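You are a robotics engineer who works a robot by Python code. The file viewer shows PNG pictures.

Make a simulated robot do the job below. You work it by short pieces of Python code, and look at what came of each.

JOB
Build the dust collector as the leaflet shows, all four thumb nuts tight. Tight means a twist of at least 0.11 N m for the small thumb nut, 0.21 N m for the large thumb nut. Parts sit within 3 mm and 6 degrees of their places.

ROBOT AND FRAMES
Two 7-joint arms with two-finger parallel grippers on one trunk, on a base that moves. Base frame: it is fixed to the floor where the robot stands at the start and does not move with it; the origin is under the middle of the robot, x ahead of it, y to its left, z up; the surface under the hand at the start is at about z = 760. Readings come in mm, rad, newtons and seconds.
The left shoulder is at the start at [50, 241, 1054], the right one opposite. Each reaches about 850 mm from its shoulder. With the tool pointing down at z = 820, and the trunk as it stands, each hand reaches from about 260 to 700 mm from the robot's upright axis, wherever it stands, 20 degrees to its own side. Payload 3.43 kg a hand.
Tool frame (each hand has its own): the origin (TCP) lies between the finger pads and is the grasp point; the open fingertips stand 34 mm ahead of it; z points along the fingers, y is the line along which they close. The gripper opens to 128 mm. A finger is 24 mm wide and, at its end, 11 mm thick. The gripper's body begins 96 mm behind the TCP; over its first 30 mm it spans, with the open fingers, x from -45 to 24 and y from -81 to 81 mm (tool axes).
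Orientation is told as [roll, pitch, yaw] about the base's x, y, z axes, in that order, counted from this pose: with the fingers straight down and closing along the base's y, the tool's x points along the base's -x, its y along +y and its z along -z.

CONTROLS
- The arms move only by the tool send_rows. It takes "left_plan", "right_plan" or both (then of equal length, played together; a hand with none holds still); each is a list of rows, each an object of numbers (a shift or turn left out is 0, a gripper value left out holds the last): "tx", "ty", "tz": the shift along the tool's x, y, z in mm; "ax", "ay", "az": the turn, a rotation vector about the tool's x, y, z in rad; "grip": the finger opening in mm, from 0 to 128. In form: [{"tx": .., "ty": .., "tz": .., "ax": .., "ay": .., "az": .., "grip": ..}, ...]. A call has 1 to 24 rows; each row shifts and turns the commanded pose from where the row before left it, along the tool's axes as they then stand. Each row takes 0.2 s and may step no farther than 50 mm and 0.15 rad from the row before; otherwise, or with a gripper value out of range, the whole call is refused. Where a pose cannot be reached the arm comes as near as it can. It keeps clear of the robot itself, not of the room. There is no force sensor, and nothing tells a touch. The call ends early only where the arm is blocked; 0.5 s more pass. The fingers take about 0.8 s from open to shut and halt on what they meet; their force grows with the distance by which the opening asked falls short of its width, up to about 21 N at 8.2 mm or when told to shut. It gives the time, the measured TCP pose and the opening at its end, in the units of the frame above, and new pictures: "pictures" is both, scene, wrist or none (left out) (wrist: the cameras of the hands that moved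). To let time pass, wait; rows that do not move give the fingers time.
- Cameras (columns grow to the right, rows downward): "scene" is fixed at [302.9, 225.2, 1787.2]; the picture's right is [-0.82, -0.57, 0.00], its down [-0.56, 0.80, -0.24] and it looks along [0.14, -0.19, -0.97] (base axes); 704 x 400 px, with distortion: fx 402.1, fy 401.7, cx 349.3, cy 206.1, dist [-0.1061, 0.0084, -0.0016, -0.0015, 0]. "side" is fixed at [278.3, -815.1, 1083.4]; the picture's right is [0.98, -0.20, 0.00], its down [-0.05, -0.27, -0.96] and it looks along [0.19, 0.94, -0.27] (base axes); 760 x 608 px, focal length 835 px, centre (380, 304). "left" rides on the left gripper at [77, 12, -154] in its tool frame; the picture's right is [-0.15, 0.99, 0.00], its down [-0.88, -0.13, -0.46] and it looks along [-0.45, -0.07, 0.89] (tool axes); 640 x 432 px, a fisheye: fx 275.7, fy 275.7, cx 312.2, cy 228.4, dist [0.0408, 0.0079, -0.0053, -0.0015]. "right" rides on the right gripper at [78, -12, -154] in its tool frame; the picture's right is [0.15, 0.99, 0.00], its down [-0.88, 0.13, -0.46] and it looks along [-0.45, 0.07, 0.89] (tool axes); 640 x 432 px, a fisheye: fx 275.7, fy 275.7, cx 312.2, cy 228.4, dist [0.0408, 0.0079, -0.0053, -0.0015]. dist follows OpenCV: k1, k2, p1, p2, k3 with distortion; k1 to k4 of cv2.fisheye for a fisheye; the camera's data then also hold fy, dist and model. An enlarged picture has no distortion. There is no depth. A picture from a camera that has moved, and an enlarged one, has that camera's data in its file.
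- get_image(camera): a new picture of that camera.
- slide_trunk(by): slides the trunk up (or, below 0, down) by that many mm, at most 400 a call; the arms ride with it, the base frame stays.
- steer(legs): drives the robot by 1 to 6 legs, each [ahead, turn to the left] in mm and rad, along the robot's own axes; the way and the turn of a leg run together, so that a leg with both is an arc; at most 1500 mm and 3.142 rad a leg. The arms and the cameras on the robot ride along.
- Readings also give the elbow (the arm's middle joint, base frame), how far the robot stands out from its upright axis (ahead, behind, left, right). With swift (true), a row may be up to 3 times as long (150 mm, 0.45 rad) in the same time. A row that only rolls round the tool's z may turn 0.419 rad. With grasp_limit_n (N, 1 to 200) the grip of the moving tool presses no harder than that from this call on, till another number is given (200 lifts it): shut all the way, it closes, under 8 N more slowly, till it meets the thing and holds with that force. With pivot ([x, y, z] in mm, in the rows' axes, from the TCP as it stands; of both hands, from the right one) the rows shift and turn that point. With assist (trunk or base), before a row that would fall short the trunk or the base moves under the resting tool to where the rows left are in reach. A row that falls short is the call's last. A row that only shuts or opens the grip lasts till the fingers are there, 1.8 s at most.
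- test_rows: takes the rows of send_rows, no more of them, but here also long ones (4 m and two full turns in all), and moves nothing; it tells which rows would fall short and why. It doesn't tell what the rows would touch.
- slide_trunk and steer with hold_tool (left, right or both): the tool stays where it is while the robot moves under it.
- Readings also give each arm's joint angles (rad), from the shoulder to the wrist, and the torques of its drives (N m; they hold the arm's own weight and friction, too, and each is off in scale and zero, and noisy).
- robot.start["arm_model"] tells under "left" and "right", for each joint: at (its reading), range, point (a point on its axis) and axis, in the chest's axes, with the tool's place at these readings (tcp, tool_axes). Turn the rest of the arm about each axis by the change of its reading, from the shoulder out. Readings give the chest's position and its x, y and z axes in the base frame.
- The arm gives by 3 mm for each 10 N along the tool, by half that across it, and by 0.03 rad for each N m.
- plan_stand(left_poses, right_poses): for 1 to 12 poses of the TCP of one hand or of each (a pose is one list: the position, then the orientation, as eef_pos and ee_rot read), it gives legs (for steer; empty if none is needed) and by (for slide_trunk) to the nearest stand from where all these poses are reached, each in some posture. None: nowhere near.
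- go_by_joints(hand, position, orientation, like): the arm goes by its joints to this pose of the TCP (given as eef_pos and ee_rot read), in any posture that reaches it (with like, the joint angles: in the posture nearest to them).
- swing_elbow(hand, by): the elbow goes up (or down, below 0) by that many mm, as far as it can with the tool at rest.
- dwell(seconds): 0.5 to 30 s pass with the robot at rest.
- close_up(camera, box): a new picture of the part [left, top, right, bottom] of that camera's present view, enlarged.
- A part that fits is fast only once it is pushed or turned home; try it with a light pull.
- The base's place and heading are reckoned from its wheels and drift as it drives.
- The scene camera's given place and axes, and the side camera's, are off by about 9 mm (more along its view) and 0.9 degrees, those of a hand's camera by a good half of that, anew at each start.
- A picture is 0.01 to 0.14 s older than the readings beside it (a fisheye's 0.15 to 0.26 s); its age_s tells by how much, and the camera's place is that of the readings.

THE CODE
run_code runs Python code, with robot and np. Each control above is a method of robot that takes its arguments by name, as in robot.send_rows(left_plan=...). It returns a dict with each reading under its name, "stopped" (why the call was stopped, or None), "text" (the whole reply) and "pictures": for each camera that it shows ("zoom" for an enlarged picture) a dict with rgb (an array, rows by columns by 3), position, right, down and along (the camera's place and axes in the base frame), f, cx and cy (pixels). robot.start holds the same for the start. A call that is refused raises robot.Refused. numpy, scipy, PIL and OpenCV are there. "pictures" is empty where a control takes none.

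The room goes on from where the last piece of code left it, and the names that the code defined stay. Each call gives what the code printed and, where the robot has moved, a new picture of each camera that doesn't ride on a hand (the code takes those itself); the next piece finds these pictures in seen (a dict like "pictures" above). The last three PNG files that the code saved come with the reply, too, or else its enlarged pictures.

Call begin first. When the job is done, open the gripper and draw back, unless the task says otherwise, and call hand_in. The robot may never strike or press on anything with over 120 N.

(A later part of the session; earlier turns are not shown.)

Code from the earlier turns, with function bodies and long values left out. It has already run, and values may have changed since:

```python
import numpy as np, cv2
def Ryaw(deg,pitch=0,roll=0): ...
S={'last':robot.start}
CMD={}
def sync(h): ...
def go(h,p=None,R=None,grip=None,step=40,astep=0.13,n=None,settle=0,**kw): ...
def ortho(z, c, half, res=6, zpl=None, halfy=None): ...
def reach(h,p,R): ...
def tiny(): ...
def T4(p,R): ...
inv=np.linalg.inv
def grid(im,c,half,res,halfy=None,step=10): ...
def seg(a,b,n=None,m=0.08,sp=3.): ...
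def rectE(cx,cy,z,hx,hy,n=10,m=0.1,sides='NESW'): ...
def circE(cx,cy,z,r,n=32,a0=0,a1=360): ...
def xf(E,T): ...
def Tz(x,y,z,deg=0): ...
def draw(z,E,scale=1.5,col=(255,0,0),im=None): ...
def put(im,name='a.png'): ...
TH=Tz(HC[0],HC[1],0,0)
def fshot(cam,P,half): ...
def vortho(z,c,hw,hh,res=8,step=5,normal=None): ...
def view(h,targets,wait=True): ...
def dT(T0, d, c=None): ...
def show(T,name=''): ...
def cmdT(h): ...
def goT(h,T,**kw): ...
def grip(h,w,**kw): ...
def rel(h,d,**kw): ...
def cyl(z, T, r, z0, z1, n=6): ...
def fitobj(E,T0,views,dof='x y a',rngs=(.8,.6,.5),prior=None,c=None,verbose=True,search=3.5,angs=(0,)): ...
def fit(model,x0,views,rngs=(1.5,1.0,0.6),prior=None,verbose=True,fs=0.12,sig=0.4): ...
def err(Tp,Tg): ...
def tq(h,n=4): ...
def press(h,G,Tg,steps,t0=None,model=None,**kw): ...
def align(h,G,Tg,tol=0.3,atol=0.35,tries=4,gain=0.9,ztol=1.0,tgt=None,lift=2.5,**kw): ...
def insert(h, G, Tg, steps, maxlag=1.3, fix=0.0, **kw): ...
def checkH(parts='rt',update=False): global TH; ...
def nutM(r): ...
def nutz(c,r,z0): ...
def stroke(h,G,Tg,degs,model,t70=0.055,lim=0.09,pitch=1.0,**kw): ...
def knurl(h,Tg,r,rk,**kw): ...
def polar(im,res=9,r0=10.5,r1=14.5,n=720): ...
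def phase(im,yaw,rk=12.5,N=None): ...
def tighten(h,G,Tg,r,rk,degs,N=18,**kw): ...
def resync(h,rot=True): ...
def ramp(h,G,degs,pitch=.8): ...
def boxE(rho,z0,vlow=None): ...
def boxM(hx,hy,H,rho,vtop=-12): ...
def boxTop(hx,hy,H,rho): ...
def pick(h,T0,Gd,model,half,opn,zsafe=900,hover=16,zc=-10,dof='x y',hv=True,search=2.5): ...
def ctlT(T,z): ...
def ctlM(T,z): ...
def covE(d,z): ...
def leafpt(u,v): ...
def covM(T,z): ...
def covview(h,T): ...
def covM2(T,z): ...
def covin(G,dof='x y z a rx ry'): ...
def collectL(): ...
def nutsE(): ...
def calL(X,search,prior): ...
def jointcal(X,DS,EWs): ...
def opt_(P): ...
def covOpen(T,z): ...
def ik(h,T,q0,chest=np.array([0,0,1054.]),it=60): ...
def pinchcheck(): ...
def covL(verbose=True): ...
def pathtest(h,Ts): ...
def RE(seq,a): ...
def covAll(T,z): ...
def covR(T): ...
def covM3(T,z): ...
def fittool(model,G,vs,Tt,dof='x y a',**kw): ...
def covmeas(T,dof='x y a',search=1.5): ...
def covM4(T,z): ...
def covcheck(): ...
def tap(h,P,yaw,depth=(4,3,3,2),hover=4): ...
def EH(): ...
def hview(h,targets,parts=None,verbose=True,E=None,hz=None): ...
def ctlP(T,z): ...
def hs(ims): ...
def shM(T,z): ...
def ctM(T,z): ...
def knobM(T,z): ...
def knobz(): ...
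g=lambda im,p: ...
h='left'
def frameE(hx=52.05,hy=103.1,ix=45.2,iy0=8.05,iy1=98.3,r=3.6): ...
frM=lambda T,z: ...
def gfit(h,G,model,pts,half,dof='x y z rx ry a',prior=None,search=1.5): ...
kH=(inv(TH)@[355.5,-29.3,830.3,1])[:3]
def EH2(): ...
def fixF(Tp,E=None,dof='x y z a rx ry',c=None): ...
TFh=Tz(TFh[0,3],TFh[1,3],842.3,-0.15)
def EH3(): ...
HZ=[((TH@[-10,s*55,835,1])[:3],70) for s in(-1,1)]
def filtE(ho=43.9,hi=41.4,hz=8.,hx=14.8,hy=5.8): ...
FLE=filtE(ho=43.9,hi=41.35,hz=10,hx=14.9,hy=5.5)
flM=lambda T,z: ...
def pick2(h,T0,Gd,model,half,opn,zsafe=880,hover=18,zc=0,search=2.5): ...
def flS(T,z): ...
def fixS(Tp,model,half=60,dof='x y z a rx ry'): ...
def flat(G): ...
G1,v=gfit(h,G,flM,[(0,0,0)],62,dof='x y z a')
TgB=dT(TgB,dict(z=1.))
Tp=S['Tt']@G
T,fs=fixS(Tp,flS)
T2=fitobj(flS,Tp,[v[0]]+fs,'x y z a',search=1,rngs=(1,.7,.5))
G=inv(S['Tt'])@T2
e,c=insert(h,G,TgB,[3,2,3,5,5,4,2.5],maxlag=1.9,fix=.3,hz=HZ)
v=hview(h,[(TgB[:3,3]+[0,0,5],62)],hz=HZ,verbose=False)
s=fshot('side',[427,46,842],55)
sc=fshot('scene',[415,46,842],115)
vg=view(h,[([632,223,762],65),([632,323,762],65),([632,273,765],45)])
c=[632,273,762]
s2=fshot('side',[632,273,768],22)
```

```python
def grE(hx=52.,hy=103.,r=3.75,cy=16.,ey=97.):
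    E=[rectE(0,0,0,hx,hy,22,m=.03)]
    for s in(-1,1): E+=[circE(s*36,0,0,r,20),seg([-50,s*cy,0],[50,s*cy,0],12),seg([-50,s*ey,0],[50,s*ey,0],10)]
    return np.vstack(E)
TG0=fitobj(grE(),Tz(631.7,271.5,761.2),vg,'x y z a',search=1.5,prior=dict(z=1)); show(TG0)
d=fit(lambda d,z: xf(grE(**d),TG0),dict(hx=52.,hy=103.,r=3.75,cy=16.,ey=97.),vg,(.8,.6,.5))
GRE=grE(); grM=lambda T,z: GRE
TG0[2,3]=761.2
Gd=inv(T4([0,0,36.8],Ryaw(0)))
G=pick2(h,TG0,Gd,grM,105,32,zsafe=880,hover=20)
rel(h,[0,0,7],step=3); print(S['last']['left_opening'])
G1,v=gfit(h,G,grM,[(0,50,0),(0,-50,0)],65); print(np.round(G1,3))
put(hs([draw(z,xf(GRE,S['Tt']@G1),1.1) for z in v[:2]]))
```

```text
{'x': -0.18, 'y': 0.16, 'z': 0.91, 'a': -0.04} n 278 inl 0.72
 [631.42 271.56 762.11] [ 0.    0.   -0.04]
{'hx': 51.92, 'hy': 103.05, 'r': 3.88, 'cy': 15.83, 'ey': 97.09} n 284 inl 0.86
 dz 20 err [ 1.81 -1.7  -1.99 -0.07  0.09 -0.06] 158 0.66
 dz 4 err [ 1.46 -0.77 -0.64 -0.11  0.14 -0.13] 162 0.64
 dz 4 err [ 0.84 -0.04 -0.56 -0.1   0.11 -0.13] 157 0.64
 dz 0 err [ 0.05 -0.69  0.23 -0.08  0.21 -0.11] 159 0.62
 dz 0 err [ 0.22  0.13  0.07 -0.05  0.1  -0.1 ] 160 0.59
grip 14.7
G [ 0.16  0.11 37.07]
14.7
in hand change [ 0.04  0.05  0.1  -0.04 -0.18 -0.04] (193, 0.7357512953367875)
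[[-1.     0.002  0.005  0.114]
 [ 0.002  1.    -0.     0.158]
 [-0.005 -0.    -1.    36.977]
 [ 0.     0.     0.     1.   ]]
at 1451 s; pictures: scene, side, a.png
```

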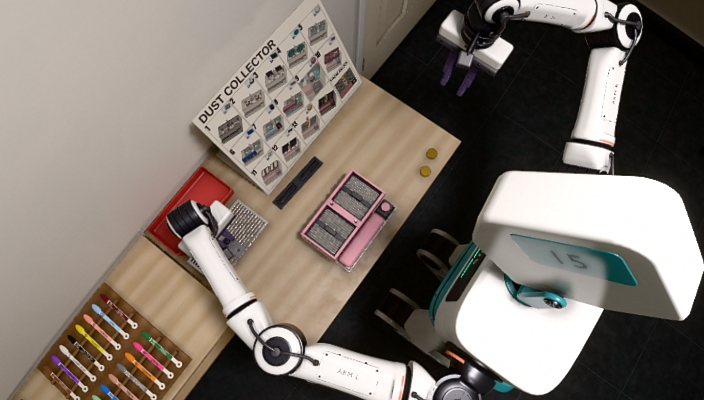

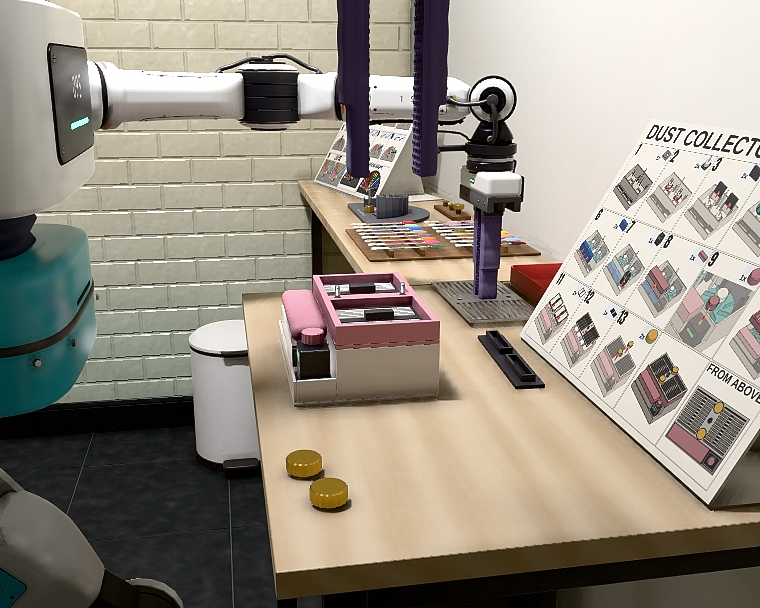

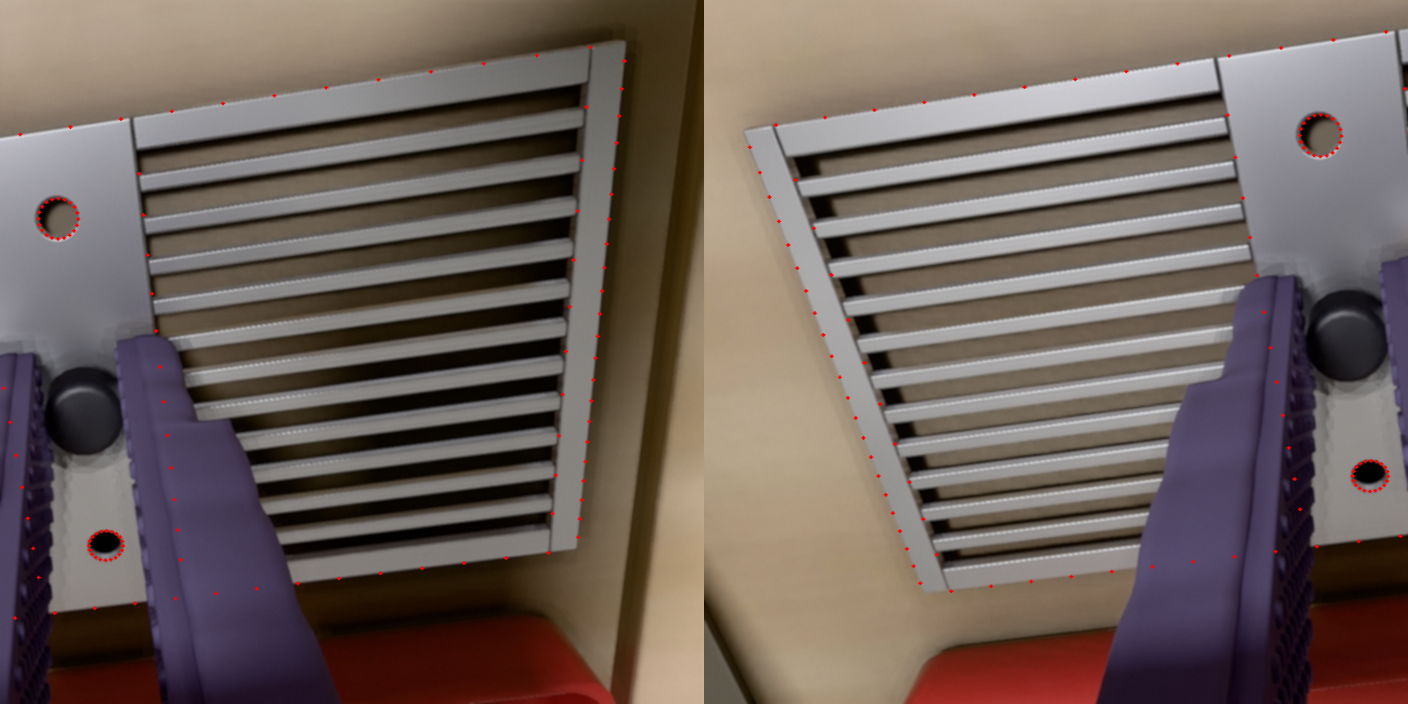

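```python
G=G1
rel(h,[0,0,12],step=5); go(h,[500,280,CMD[h][0][2]],step=12); go(h,[480,280,920],step=10)
G,v=gfit(h,G,grM,[(0,50,0),(0,-50,0)],65)
TgG=TH@Tz(0,0,844.4)
goT(h,dT(TgG,dict(z=38))@inv(G),step=12)
G,v=gfit(h,G,grM,[(0,50,0),(0,-50,0)],65)
goT(h,dT(TgG,dict(z=24))@inv(G),step=6)
def EH4():
    F_=xf(np.vstack([seg([x,-101,0],[x,101,0],24,m=.02) for x in(-52.1,)]),TFh)
    E=[seg([x,-101,788.3],[x,101,788.3],24,m=.02) for x in(-94,)]+[circE(kH[0],kH[1],830.3,10.07,48),F_,xf(np.vstack([seg([-43,s*y,0],[43,s*y,0],12) for s in(-1,1) for y in(98.3,)]),TFh)]
    return np.vstack(E)
HZ=[((TH@[-45,s*60,835,1])[:3],62) for s in(-1,1)]
EHF=EH4
v=hview(h,[([427,46.5,865],50)],hz=HZ); resync(h); Tp=S['Tt']@G; print(np.round(err(Tp,TgG),2))
T,fs=fixF(Tp,grM)
put(hs([draw(z,np.vstack([xf(EH4(),TH),xf(GRE,Tp)]),1.1) for z in v[1:]]),'a.png')
put(hs([draw(v[0],np.vstack([xf(GRE,Tp)]),1.),draw(fs[0],xf(GRE,T),1.)]),'b.png')
```

```text
in hand change [ 0.06 -0.26 -0.03  0.18  0.3   0.06] (198, 0.7272727272727273)
in hand change [-0.04  0.02  0.13 -0.11 -0.01  0.01] (194, 0.788659793814433)
tool [428.67  45.52 905.62] [-0.38 -0.16 -0.07]
  reading err [ 0.2  -0.22 -0.08] cmd err [-1.56  1.19 -0.35] (96, 0.7604166666666666)
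[ 1.65 -1.38 24.35 -0.3  -0.15  0.19]
fixed cams [ 0.25 -0.63 -0.39  0.01 -0.02 -0.11] (241, 0.7800829875518672)
at 1464 s; pictures: scene, side, a.png, b.png
```

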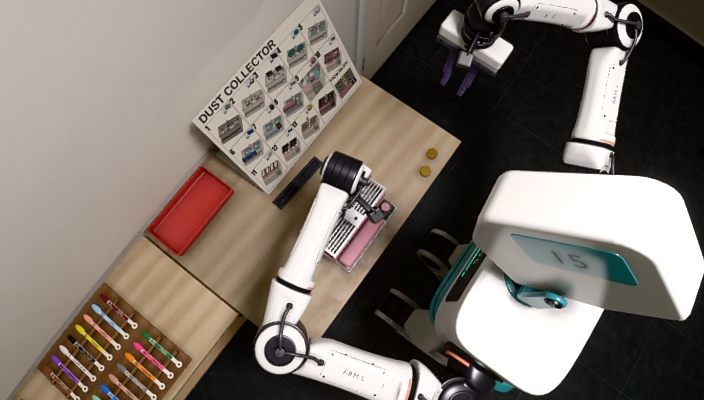

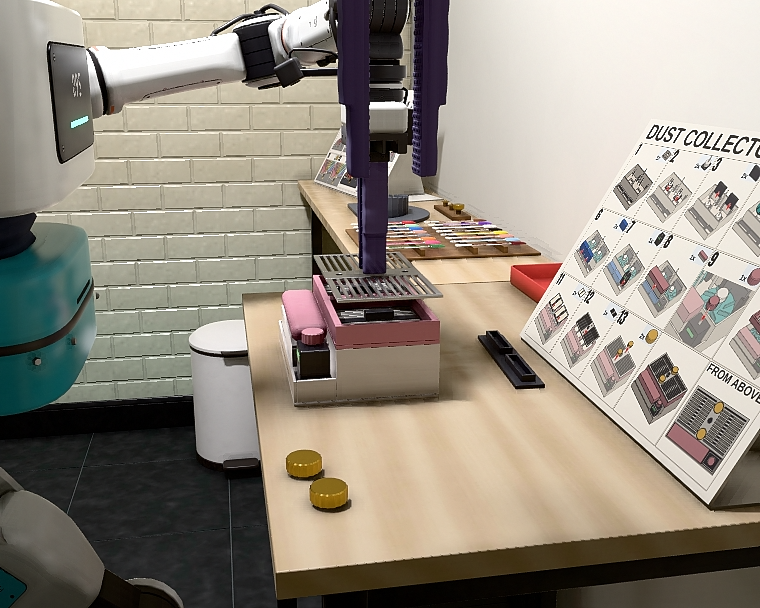

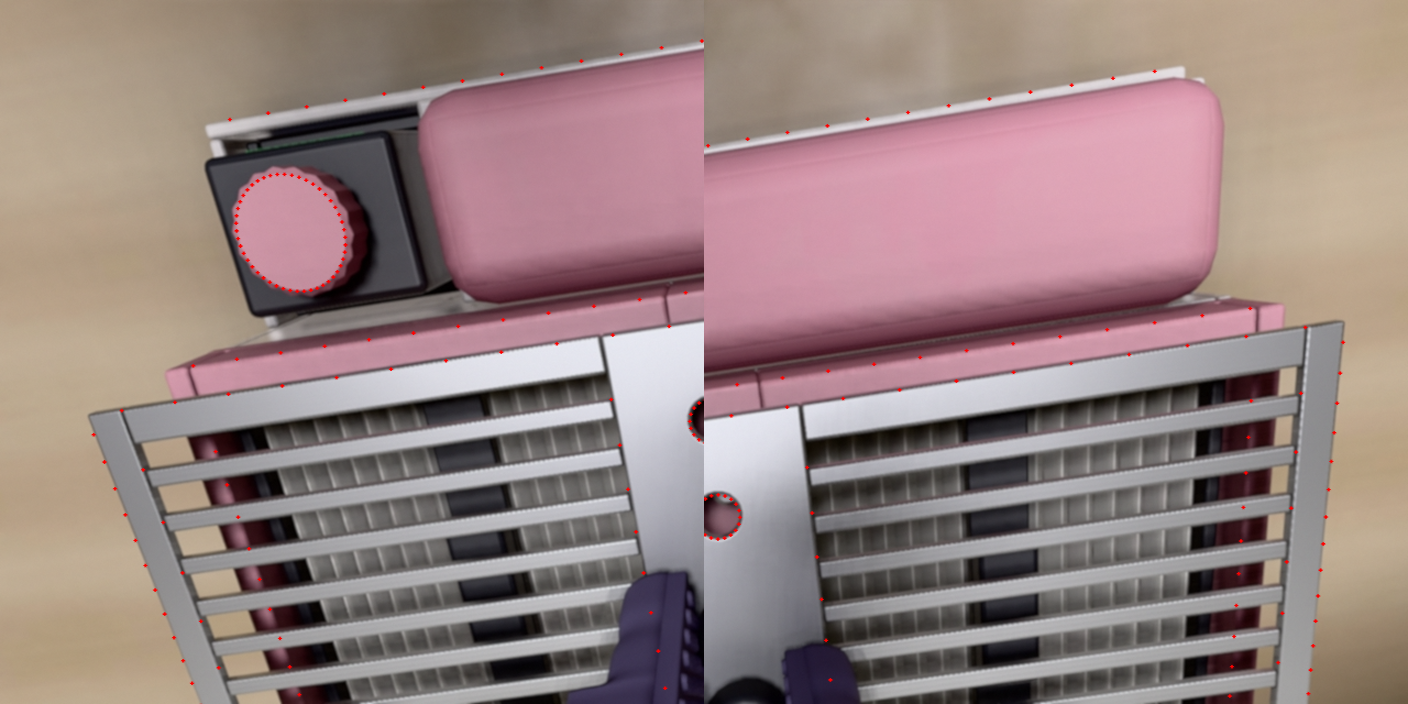

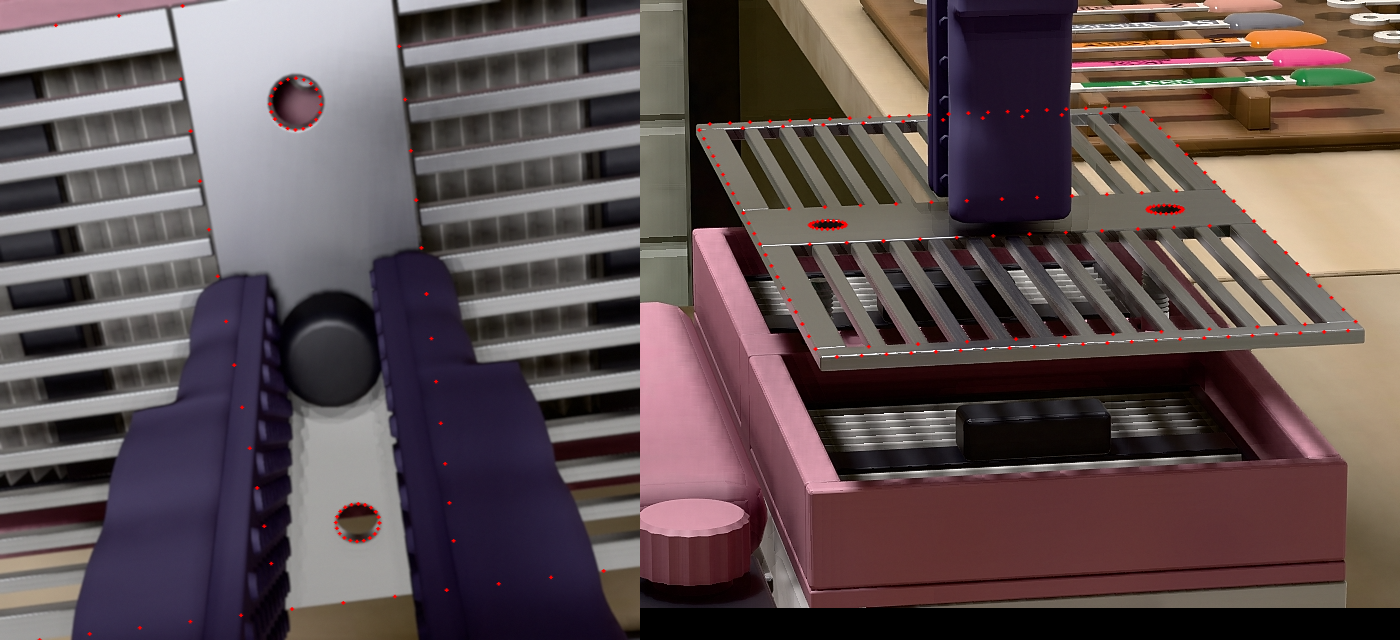

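```python
def EH4():
    F_=xf(np.vstack([seg([x,-101,0],[x,101,0],24,m=.02) for x in(-52.1,)]+[seg([-51.5,s*y,0],[-47,s*y,0],5) for s in(-1,1) for y in(103.05,98.3,8)]),TFh)
    E=[seg([x,-101,788.3],[x,101,788.3],24,m=.02) for x in(-94,)]+[circE(kH[0],kH[1],830.3,10.07,32),F_]
    return np.vstack(E)
EHF=EH4
G=inv(S['Tt'])@dT(Tp,dict(x=.15,y=-.3,z=-.2))
rel(h,[-1.2,1.1,-4],step=3)
v,e=align(h,G,dT(TgG,dict(z=19)),tol=.35,atol=.35,tries=3,gain=.5,hz=HZ,tgt=[([391,46.6,860],18),([463,46.6,860],18)])
Tp=S['Tt']@G; T,fs=fixF(Tp,grM)
PE=xf(np.vstack([circE(s*36,0,857.5,2.,20) for s in(-1,1)]),TH)
put(hs([draw(z,np.vstack([xf(GRE,Tp),PE]),1.) for z in v[:2]]),'b.png')
```

```text
err [-0.08 -0.39  0.12 -0.26 -0.11  0.18] 92 0.9
 err [0.66 0.44 0.93 0.06 0.19 0.2 ] 99 0.85
 err [0.33 0.2  0.93 0.06 0.19 0.2 ] 95 0.8
fixed cams [ 0.06 -0.72 -0.61  0.03 -0.03 -0.13] (241, 0.7800829875518672)
at 1469 s; pictures: scene, side, b.png
```

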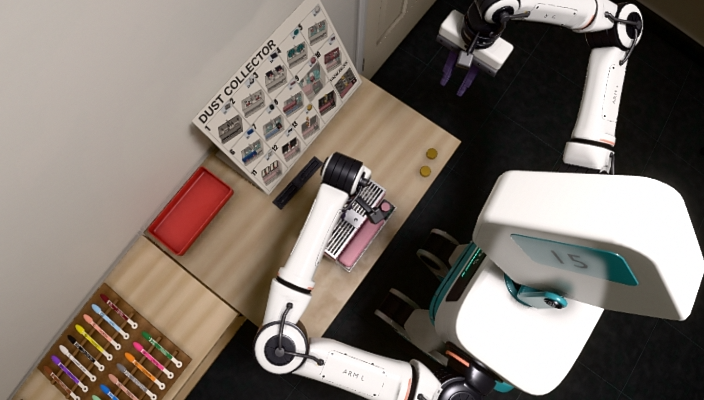

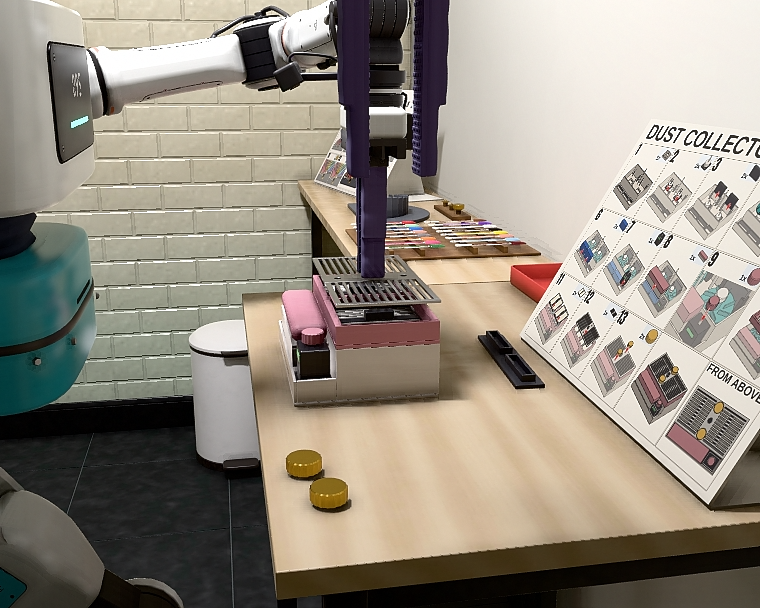

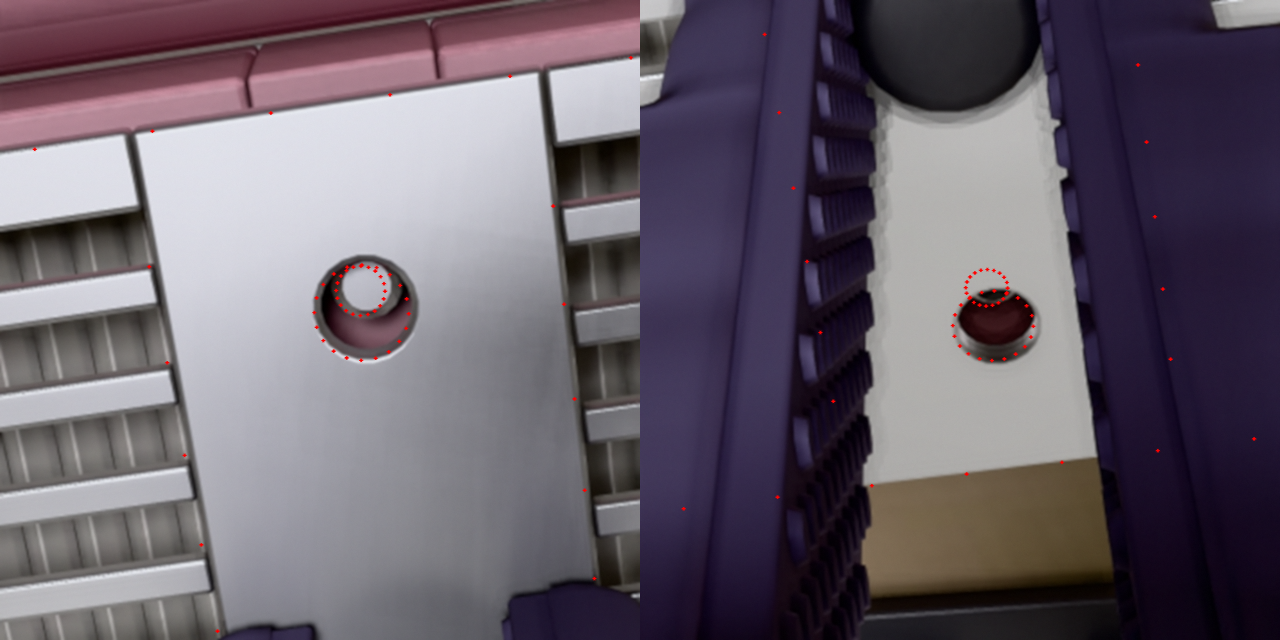

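```python
e,c=insert(h,G,TgG,[2.5,2,2,3,4,3,2.5],maxlag=2.0,fix=.25,hz=HZ)
if e[2]<2.5:
    t0=tq(h,3); v=press(h,G,TgG,[1.5,2,2,2],t0=t0,hz=HZ)
v=hview(h,[([427,46.5,845],55)],hz=HZ,verbose=False); Tp=S['Tt']@G; T,fs=fixF(Tp,grM); print(np.round(err(T,TgG),2))
put(hs([draw(v[0],xf(GRE,Tp),1.),draw(fs[0],xf(GRE,T),1.)]),'b.png')
```

```text
err [ 0.24  0.58 17.43  0.1   0.22  0.19] lag -0.0 F [-0.2 -0.3  1. ] open 14.7 0.88
err [-0.07  0.33 15.4   0.1   0.18  0.17] lag -0.03 F [ 0.4 -1.5  0.9] open 14.7 0.86
err [ 0.11  0.42 13.3   0.07  0.19  0.2 ] lag -0.14 F [ 1.2 -1.9  1.1] open 14.7 0.86
err [ 0.24 -0.09  9.89  0.12  0.25  0.18] lag -0.54 F [-0.4  1.3  0.6] open 14.7 0.88
err [ 0.33 -0.05  6.5   0.15  0.24  0.18] lag 0.07 F [ 0.7 -1.4 -0.1] open 14.7 0.91
err [0.32 0.29 3.51 0.1  0.21 0.16] lag 0.07 F [ 1.8 -2.8  1.8] open 14.7 0.92
err [ 0.52 -0.12  1.47  0.12  0.15  0.14] lag 0.54 F [ 1.8 -1.8  4.2] open 14.7 0.87
err [ 0.52 -0.13  1.47  0.12  0.14  0.14] lag [0.57 0.4  2.41] F [-0.8  0.9  2.9] open 14.7
err [ 0.52 -0.2   1.49  0.16  0.08  0.11] lag [0.54 0.31 4.43] F [-1.5  2.2  7.3] open 14.7
err [ 0.54 -0.11  0.93  0.1  -0.01  0.14] lag [0.49 0.44 5.87] F [-0.3  1.4 10. ] open 14.7
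err [ 0.64 -0.15 -0.52  0.12  0.03  0.17] lag [0.62 0.38 6.42] F [-0.1  1.4 10.6] open 15.1
fixed cams [-0.1  -0.35 -0.56  0.12 -0.07  0.  ] (198, 0.6060606060606061)
[ 0.52 -0.48 -0.97  0.23 -0.04  0.17]
at 1493 s; pictures: scene, side, b.png
```

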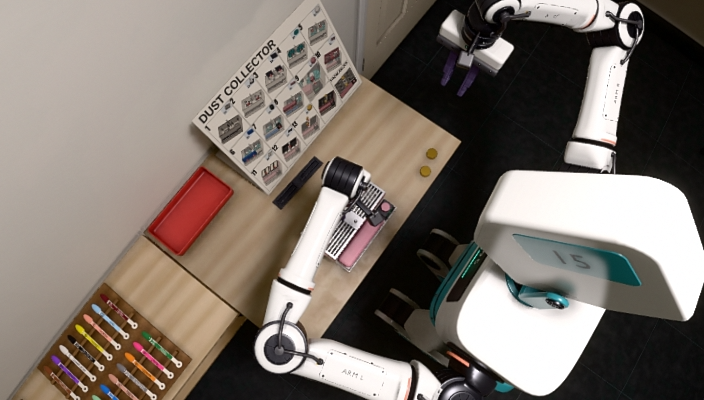

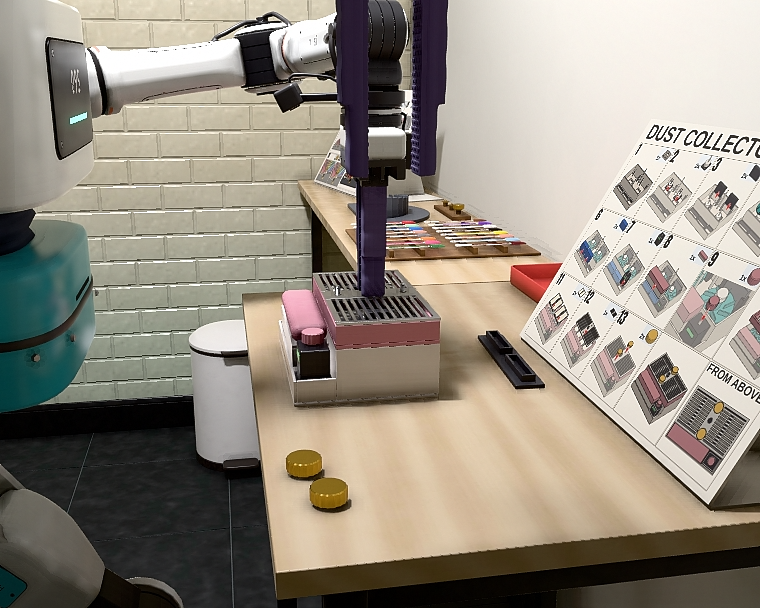

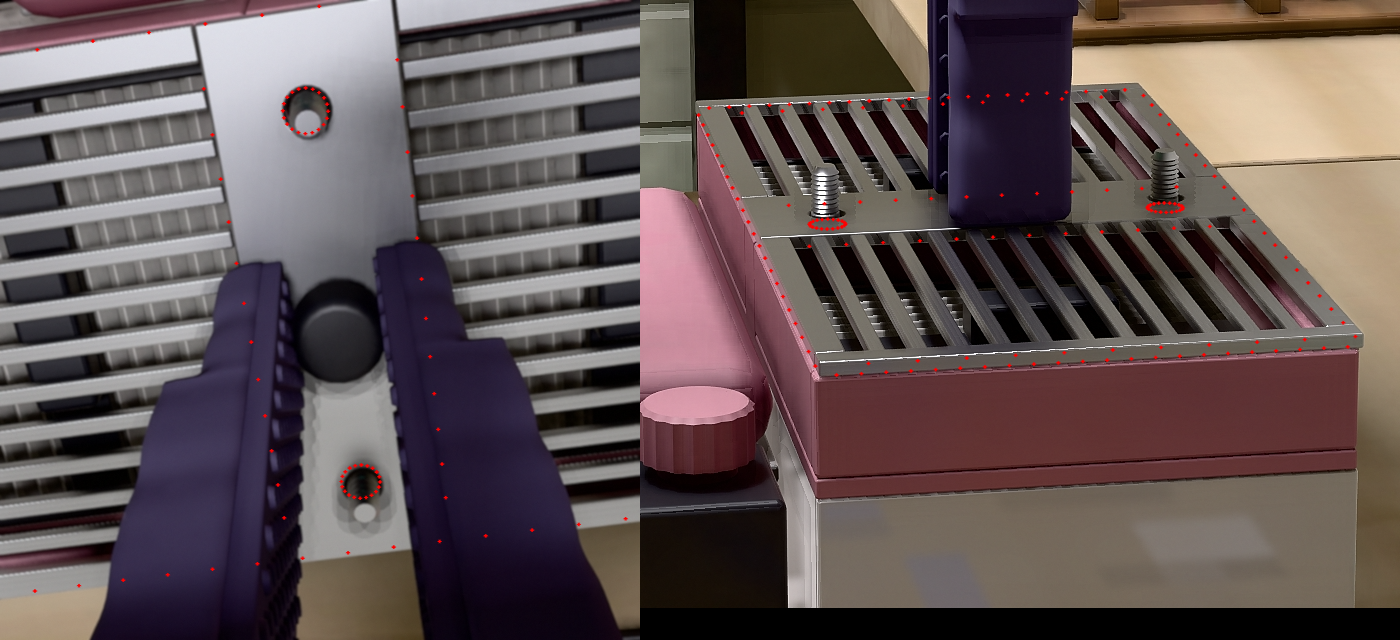

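```python
rel(h,[0,0,5],step=3); grip(h,32); rel(h,[0,0,60],step=12)
go(h,[430,330,980],Ryaw(0),step=35)
TGp,fs=fixF(dT(TgG,dict(z=1)),grM); show(TGp); checkH('t')
def postM(T,z):
    E=[circE(0,0,0,2.,20)]
    if z['cam']=='side': E.append(cyl(z,T,2.9,-9,-2.5,6))
    return np.vstack(E)
POST=[];ims=[]
for s_ in(-1,1):
    p=(TH@[36*s_,0,857.5,1])[:3]; vv=[fshot('side',p+[0,0,-5],16),fshot('scene',p,25)]
    T=fitobj(postM,Tz(*p),vv,'x y z',search=.5,rngs=(.6,.5,.4),prior=dict(z=.5)); show(T,'post'); POST.append(T[:3,3]); ims+=[draw(z,xf(postM(T,z),T),.7) for z in vv]
put(np.vstack([hs(ims[:2]),hs(ims[2:])]),'a.png')
ims=[]
for p in([333,-187,772],[345,-240,772]):
    s=fshot('side',p,24); sc=fshot('scene',p,30)
    ims.append(hs([vortho(s,np.array(p)-[0,0,4],22,16,res=14,step=2),grid(ortho(sc,p,22,10),p,22,10,step=5)]))
put(np.vstack(ims),'b.png')
```

```text
fixed cams [-0.13 -0.59 -0.06  0.06  0.   -0.06] (347, 0.6080691642651297)
 [426.89  45.98 845.34] [ 0.06  0.   -0.17]
housing moved [-0.08 -0.39  0.04] (144, 0.6041666666666666)
{'x': 0.07, 'y': -0.09, 'z': 0.07} n 30 inl 0.87
post [390.59  46.85 857.57] [0. 0. 0.]
{'x': -0.07, 'y': 0.03, 'z': 0.02} n 27 inl 0.85
post [462.66  46.63 857.52] [0. 0. 0.]
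at 1498 s; pictures: scene, side, a.png, b.png
```

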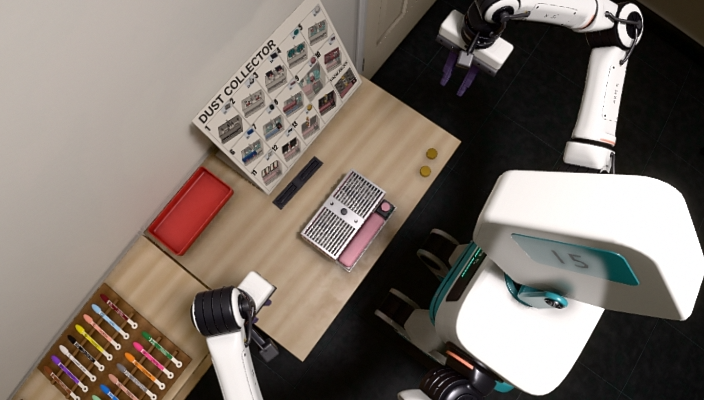

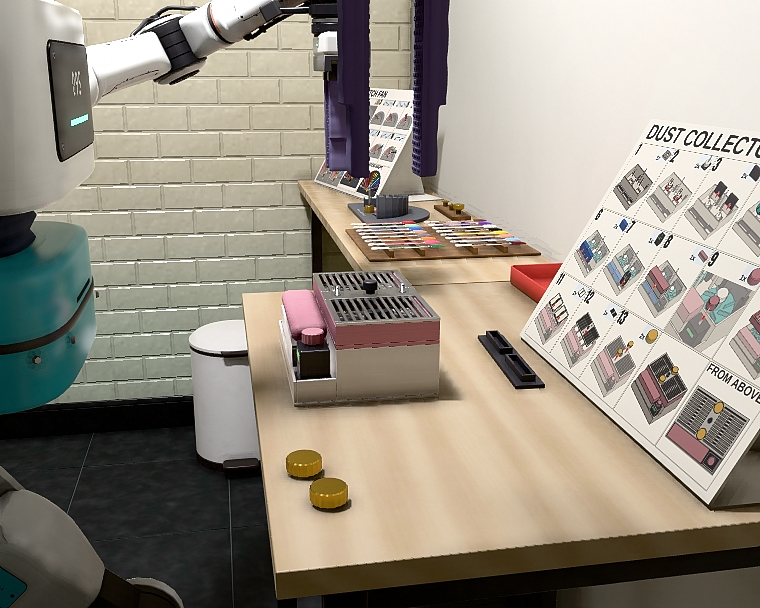

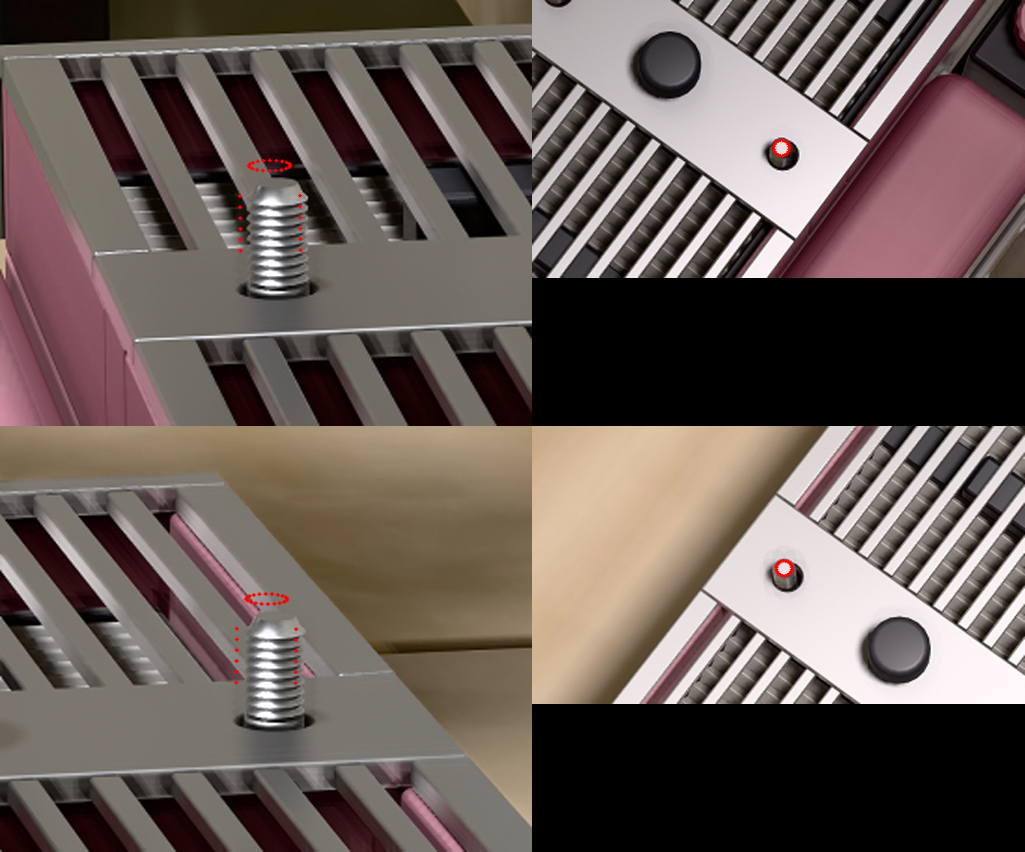

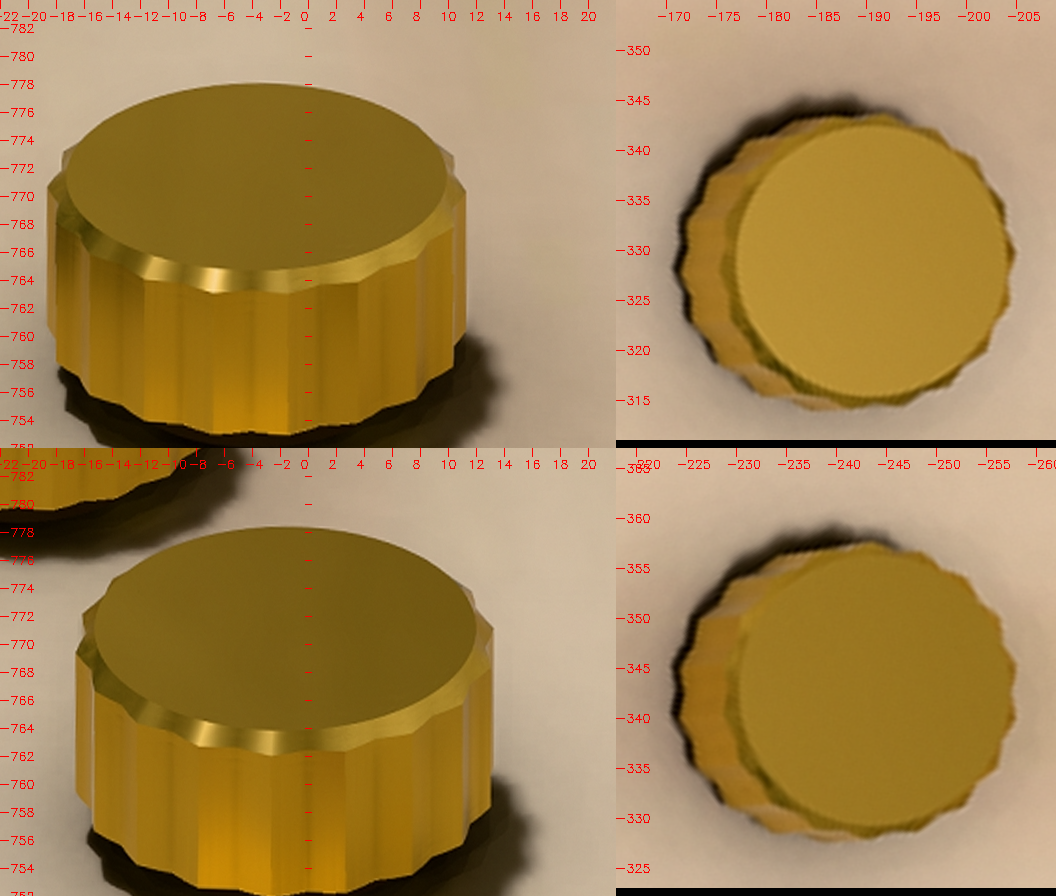

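```python
tiny()
```

```text
at 1498 s; pictures: t.png
```

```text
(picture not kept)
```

```python
h='right'
TGh=inv(TH)@Tz(426.95,46.25,845.3,-.17)
def grE2():
    E=[GRE[np.hypot(np.abs(GRE[:,0])-36,GRE[:,1])>5]]
    for x in (-24,-8,8,24):
        for s in(-1,1):
            for dx in(-1.5,1.5): E.append(seg([x-2+dx,s*22,0],[x-2+dx,s*92,0],3))
    return np.vstack(E[:1])
def EH5(): return np.vstack([xf(grE2(),TGh),seg([-94,-101,788.3],[-94,101,788.3],12,m=.02),circE(kH[0],kH[1],830.3,10.07,24)])
EHF=EH5
HZ=[((TH@[-10,s*55,845,1])[:3],66) for s in(-1,1)]
sync(h)
go(h,[400,-60,990],Ryaw(0),grip=44,step=35,astep=.14)
go(h,[445,46,930],Ryaw(0),step=30)
tg=[([391,46.5,850],18),([463,46.5,850],18)]
v1=hview(h,tg,hz=HZ)
go(h,[427,20,925],Ryaw(40),step=30)
v2=hview(h,tg,hz=HZ)
POST=[];ims=[]
for k,s_ in enumerate((-1,1)):
    p=(TH@[36*s_,0,856,1])[:3]; vv=[fshot('side',p+[0,0,-5],16),v1[k],v2[k]]
    T=fitobj(postM,Tz(*p),vv,'x y z',search=.6,rngs=(.6,.5,.4),prior=dict(z=.5)); show(T,'post'); POST.append(T[:3,3]); ims.append(hs([draw(z,xf(postM(T,z),T),.7) for z in vv]))
put(np.vstack(ims),'a.png')
put(hs([draw(z,xf(EH5(),TH),1.1) for z in v2[2:]]),'b.png')
```

```text
tool [445.34  45.85 928.57] [-0.3  -0.49 -0.03]
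  reading err [ 0.   -0.39  0.54] cmd err [-0.34  0.15  1.43] (168, 0.7976190476190477)
tool [427.36  19.83 923.49] [-0.39 -0.17 40.3 ]
  reading err [-0.51  0.44  0.14] cmd err [-0.36  0.17  1.51] (169, 0.7751479289940828)
{'x': -0.03, 'y': 0.02, 'z': -0.09} n 56 inl 0.89
post [390.99  46.85 855.91] [0. 0. 0.]
{'x': 0.19, 'y': 0.03, 'z': -0.24} n 57 inl 0.98
post [463.22  46.74 855.76] [0. 0. 0.]
at 1505 s; pictures: scene, side, a.png, b.png
```

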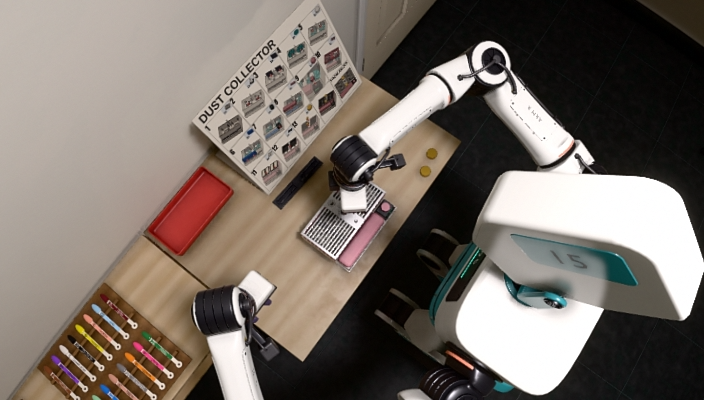

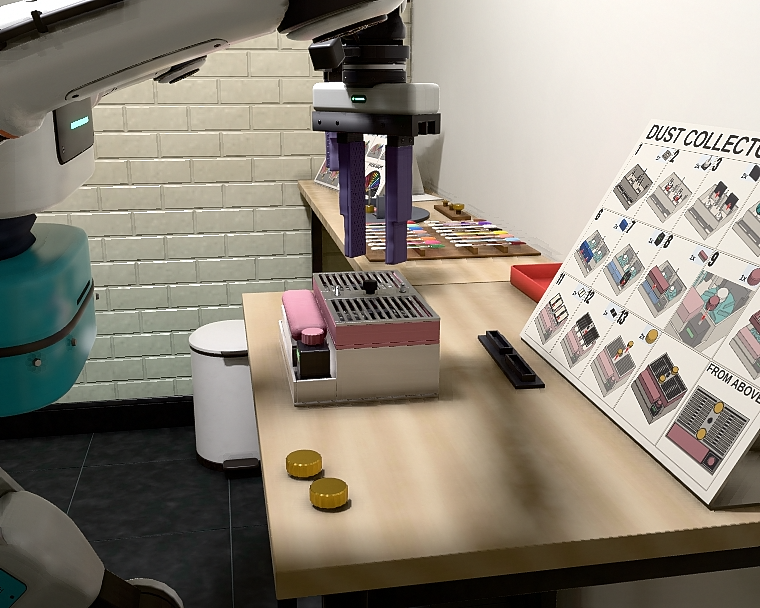

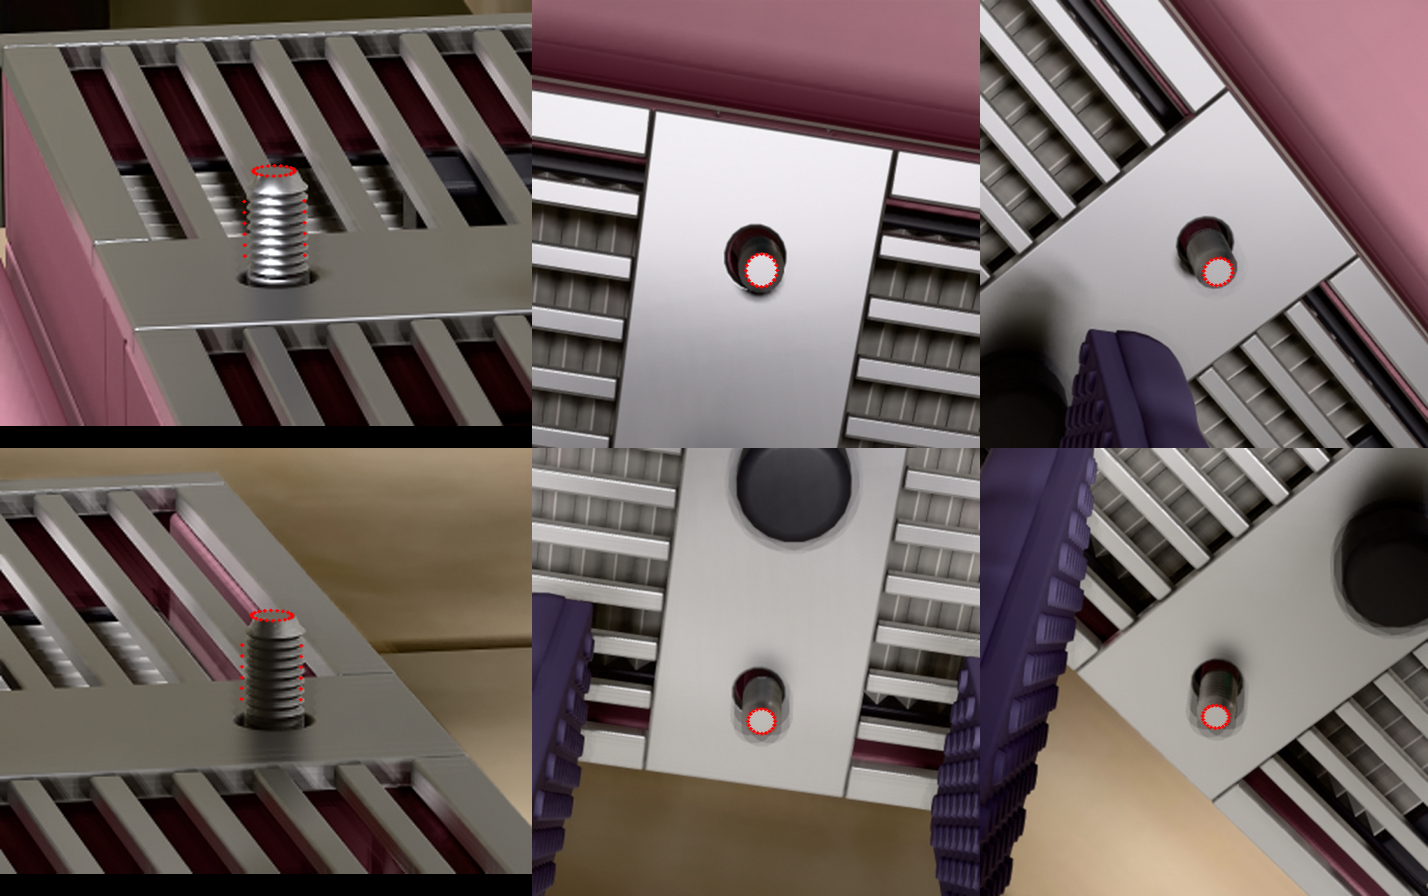

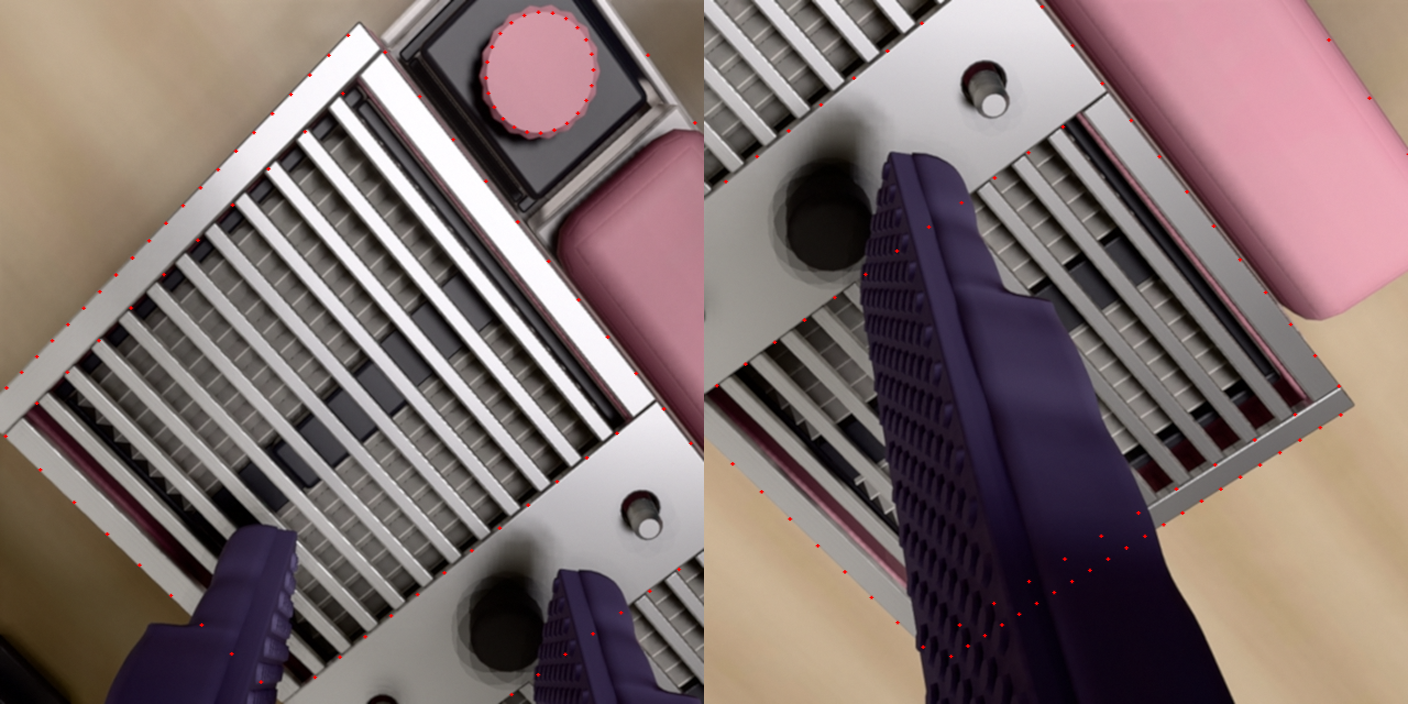

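```python
nl=nutM(13.6); LN=[]
for p in([329,-190.5,773.1],[342.7,-243.6,773.1]):
    vv=[fshot('side',p,24),fshot('scene',p,30)]
    T=fitobj(nl,Tz(*p),vv,'x y z',search=1,prior=dict(z=.7)); show(T); LN.append(T)
    print(fit(lambda d,z: xf(circE(0,0,0,d['r'],64),T),dict(r=13.6),vv,(.6,.5)))
Gd=inv(T4([0,0,22.6],Ryaw(0)))
go(h,[380,-120,930],Ryaw(0),step=35)
def pickn(h,T0,opn=42):
    Tw=T0@inv(Gd)
    go(h,[Tw[0,3],Tw[1,3],880],Tw[:3,:3],grip=opn,step=35); goT(h,dT(Tw,dict(z=18)),step=20); dzl=18
    def meas():
        v=view(h,[(T0[:3,3],26)]); Tp=fitobj(nl,T0,v,'x y z',verbose=False,search=3,prior=dict(z=.8)); 
        Tt=dT(S['Tt'],dict(z=T0[2,3]-Tp[2,3])); Tp[2,3]=T0[2,3]; return v,Tp,Tt
    for dz in(18,4,0):
        if dz!=dzl: rel(h,[0,0,dz-dzl],step=5)
        for i in range(3):
            v,Tp,Tt=meas(); Tw=dT(Tp@inv(Gd),dict(z=dz)); e=err(Tt,Tw); print(' dz',dz,'err',np.round(e,2),S['fit'][0],round(S['fit'][1],2))
            assert S['fit'][1]>.45
            if (np.abs(e[:2]).max()<.5 and abs(e[2])<.6) or i==2: break
            go(h,CMD[h][0]-.6*e[:3],Tw[:3,:3],step=8)
            if dz>0: break
        dzl=dz
    print('grip',grip(h,0))
    v,Tp,Tt=meas(); G=inv(Tt)@Tp; print('G',np.round(G[:3,3],2)); return flat(G)
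G=pickn(h,LN[0])
s=fshot('side',LN[0][:3,3],30)
rel(h,[0,0,7],step=3); print(S['last']['right_opening'])
v=view(h,[((cmdT(h)@G)[:3,3],26)])
put(hs([draw(v[0],xf(nl(0,0),S['Tt']@G),1.),s['rgb']]))
```

```text
{'x': -0.11, 'y': -0.23, 'z': 0.11} n 127 inl 0.86
 [ 328.89 -190.13  773.21] [0. 0. 0.]
{'r': 13.56} n 127 inl 0.89
{'r': 13.561649445036034}
{'x': -0.04, 'y': -0.24, 'z': 0.13} n 125 inl 0.83
 [ 342.86 -243.44  773.23] [0. 0. 0.]
{'r': 13.59} n 125 inl 0.83
{'r': 13.591927901467434}
 dz 18 err [ 0.6  -1.25  0.34 -0.1  -0.35 -0.09] 64 0.98
 dz 4 err [ 1.23 -1.01 -0.63 -0.11 -0.3  -0.12] 64 0.92
 dz 0 err [-0.67 -0.85 -0.57 -0.09 -0.32 -0.06] 64 0.97
 dz 0 err [ 0.23 -0.24  0.46 -0.12 -0.35 -0.09] 64 0.98
grip 28.1
G [ 0.35  0.17 22.95]
28.1
at 1517 s; pictures: scene, side, a.png
```

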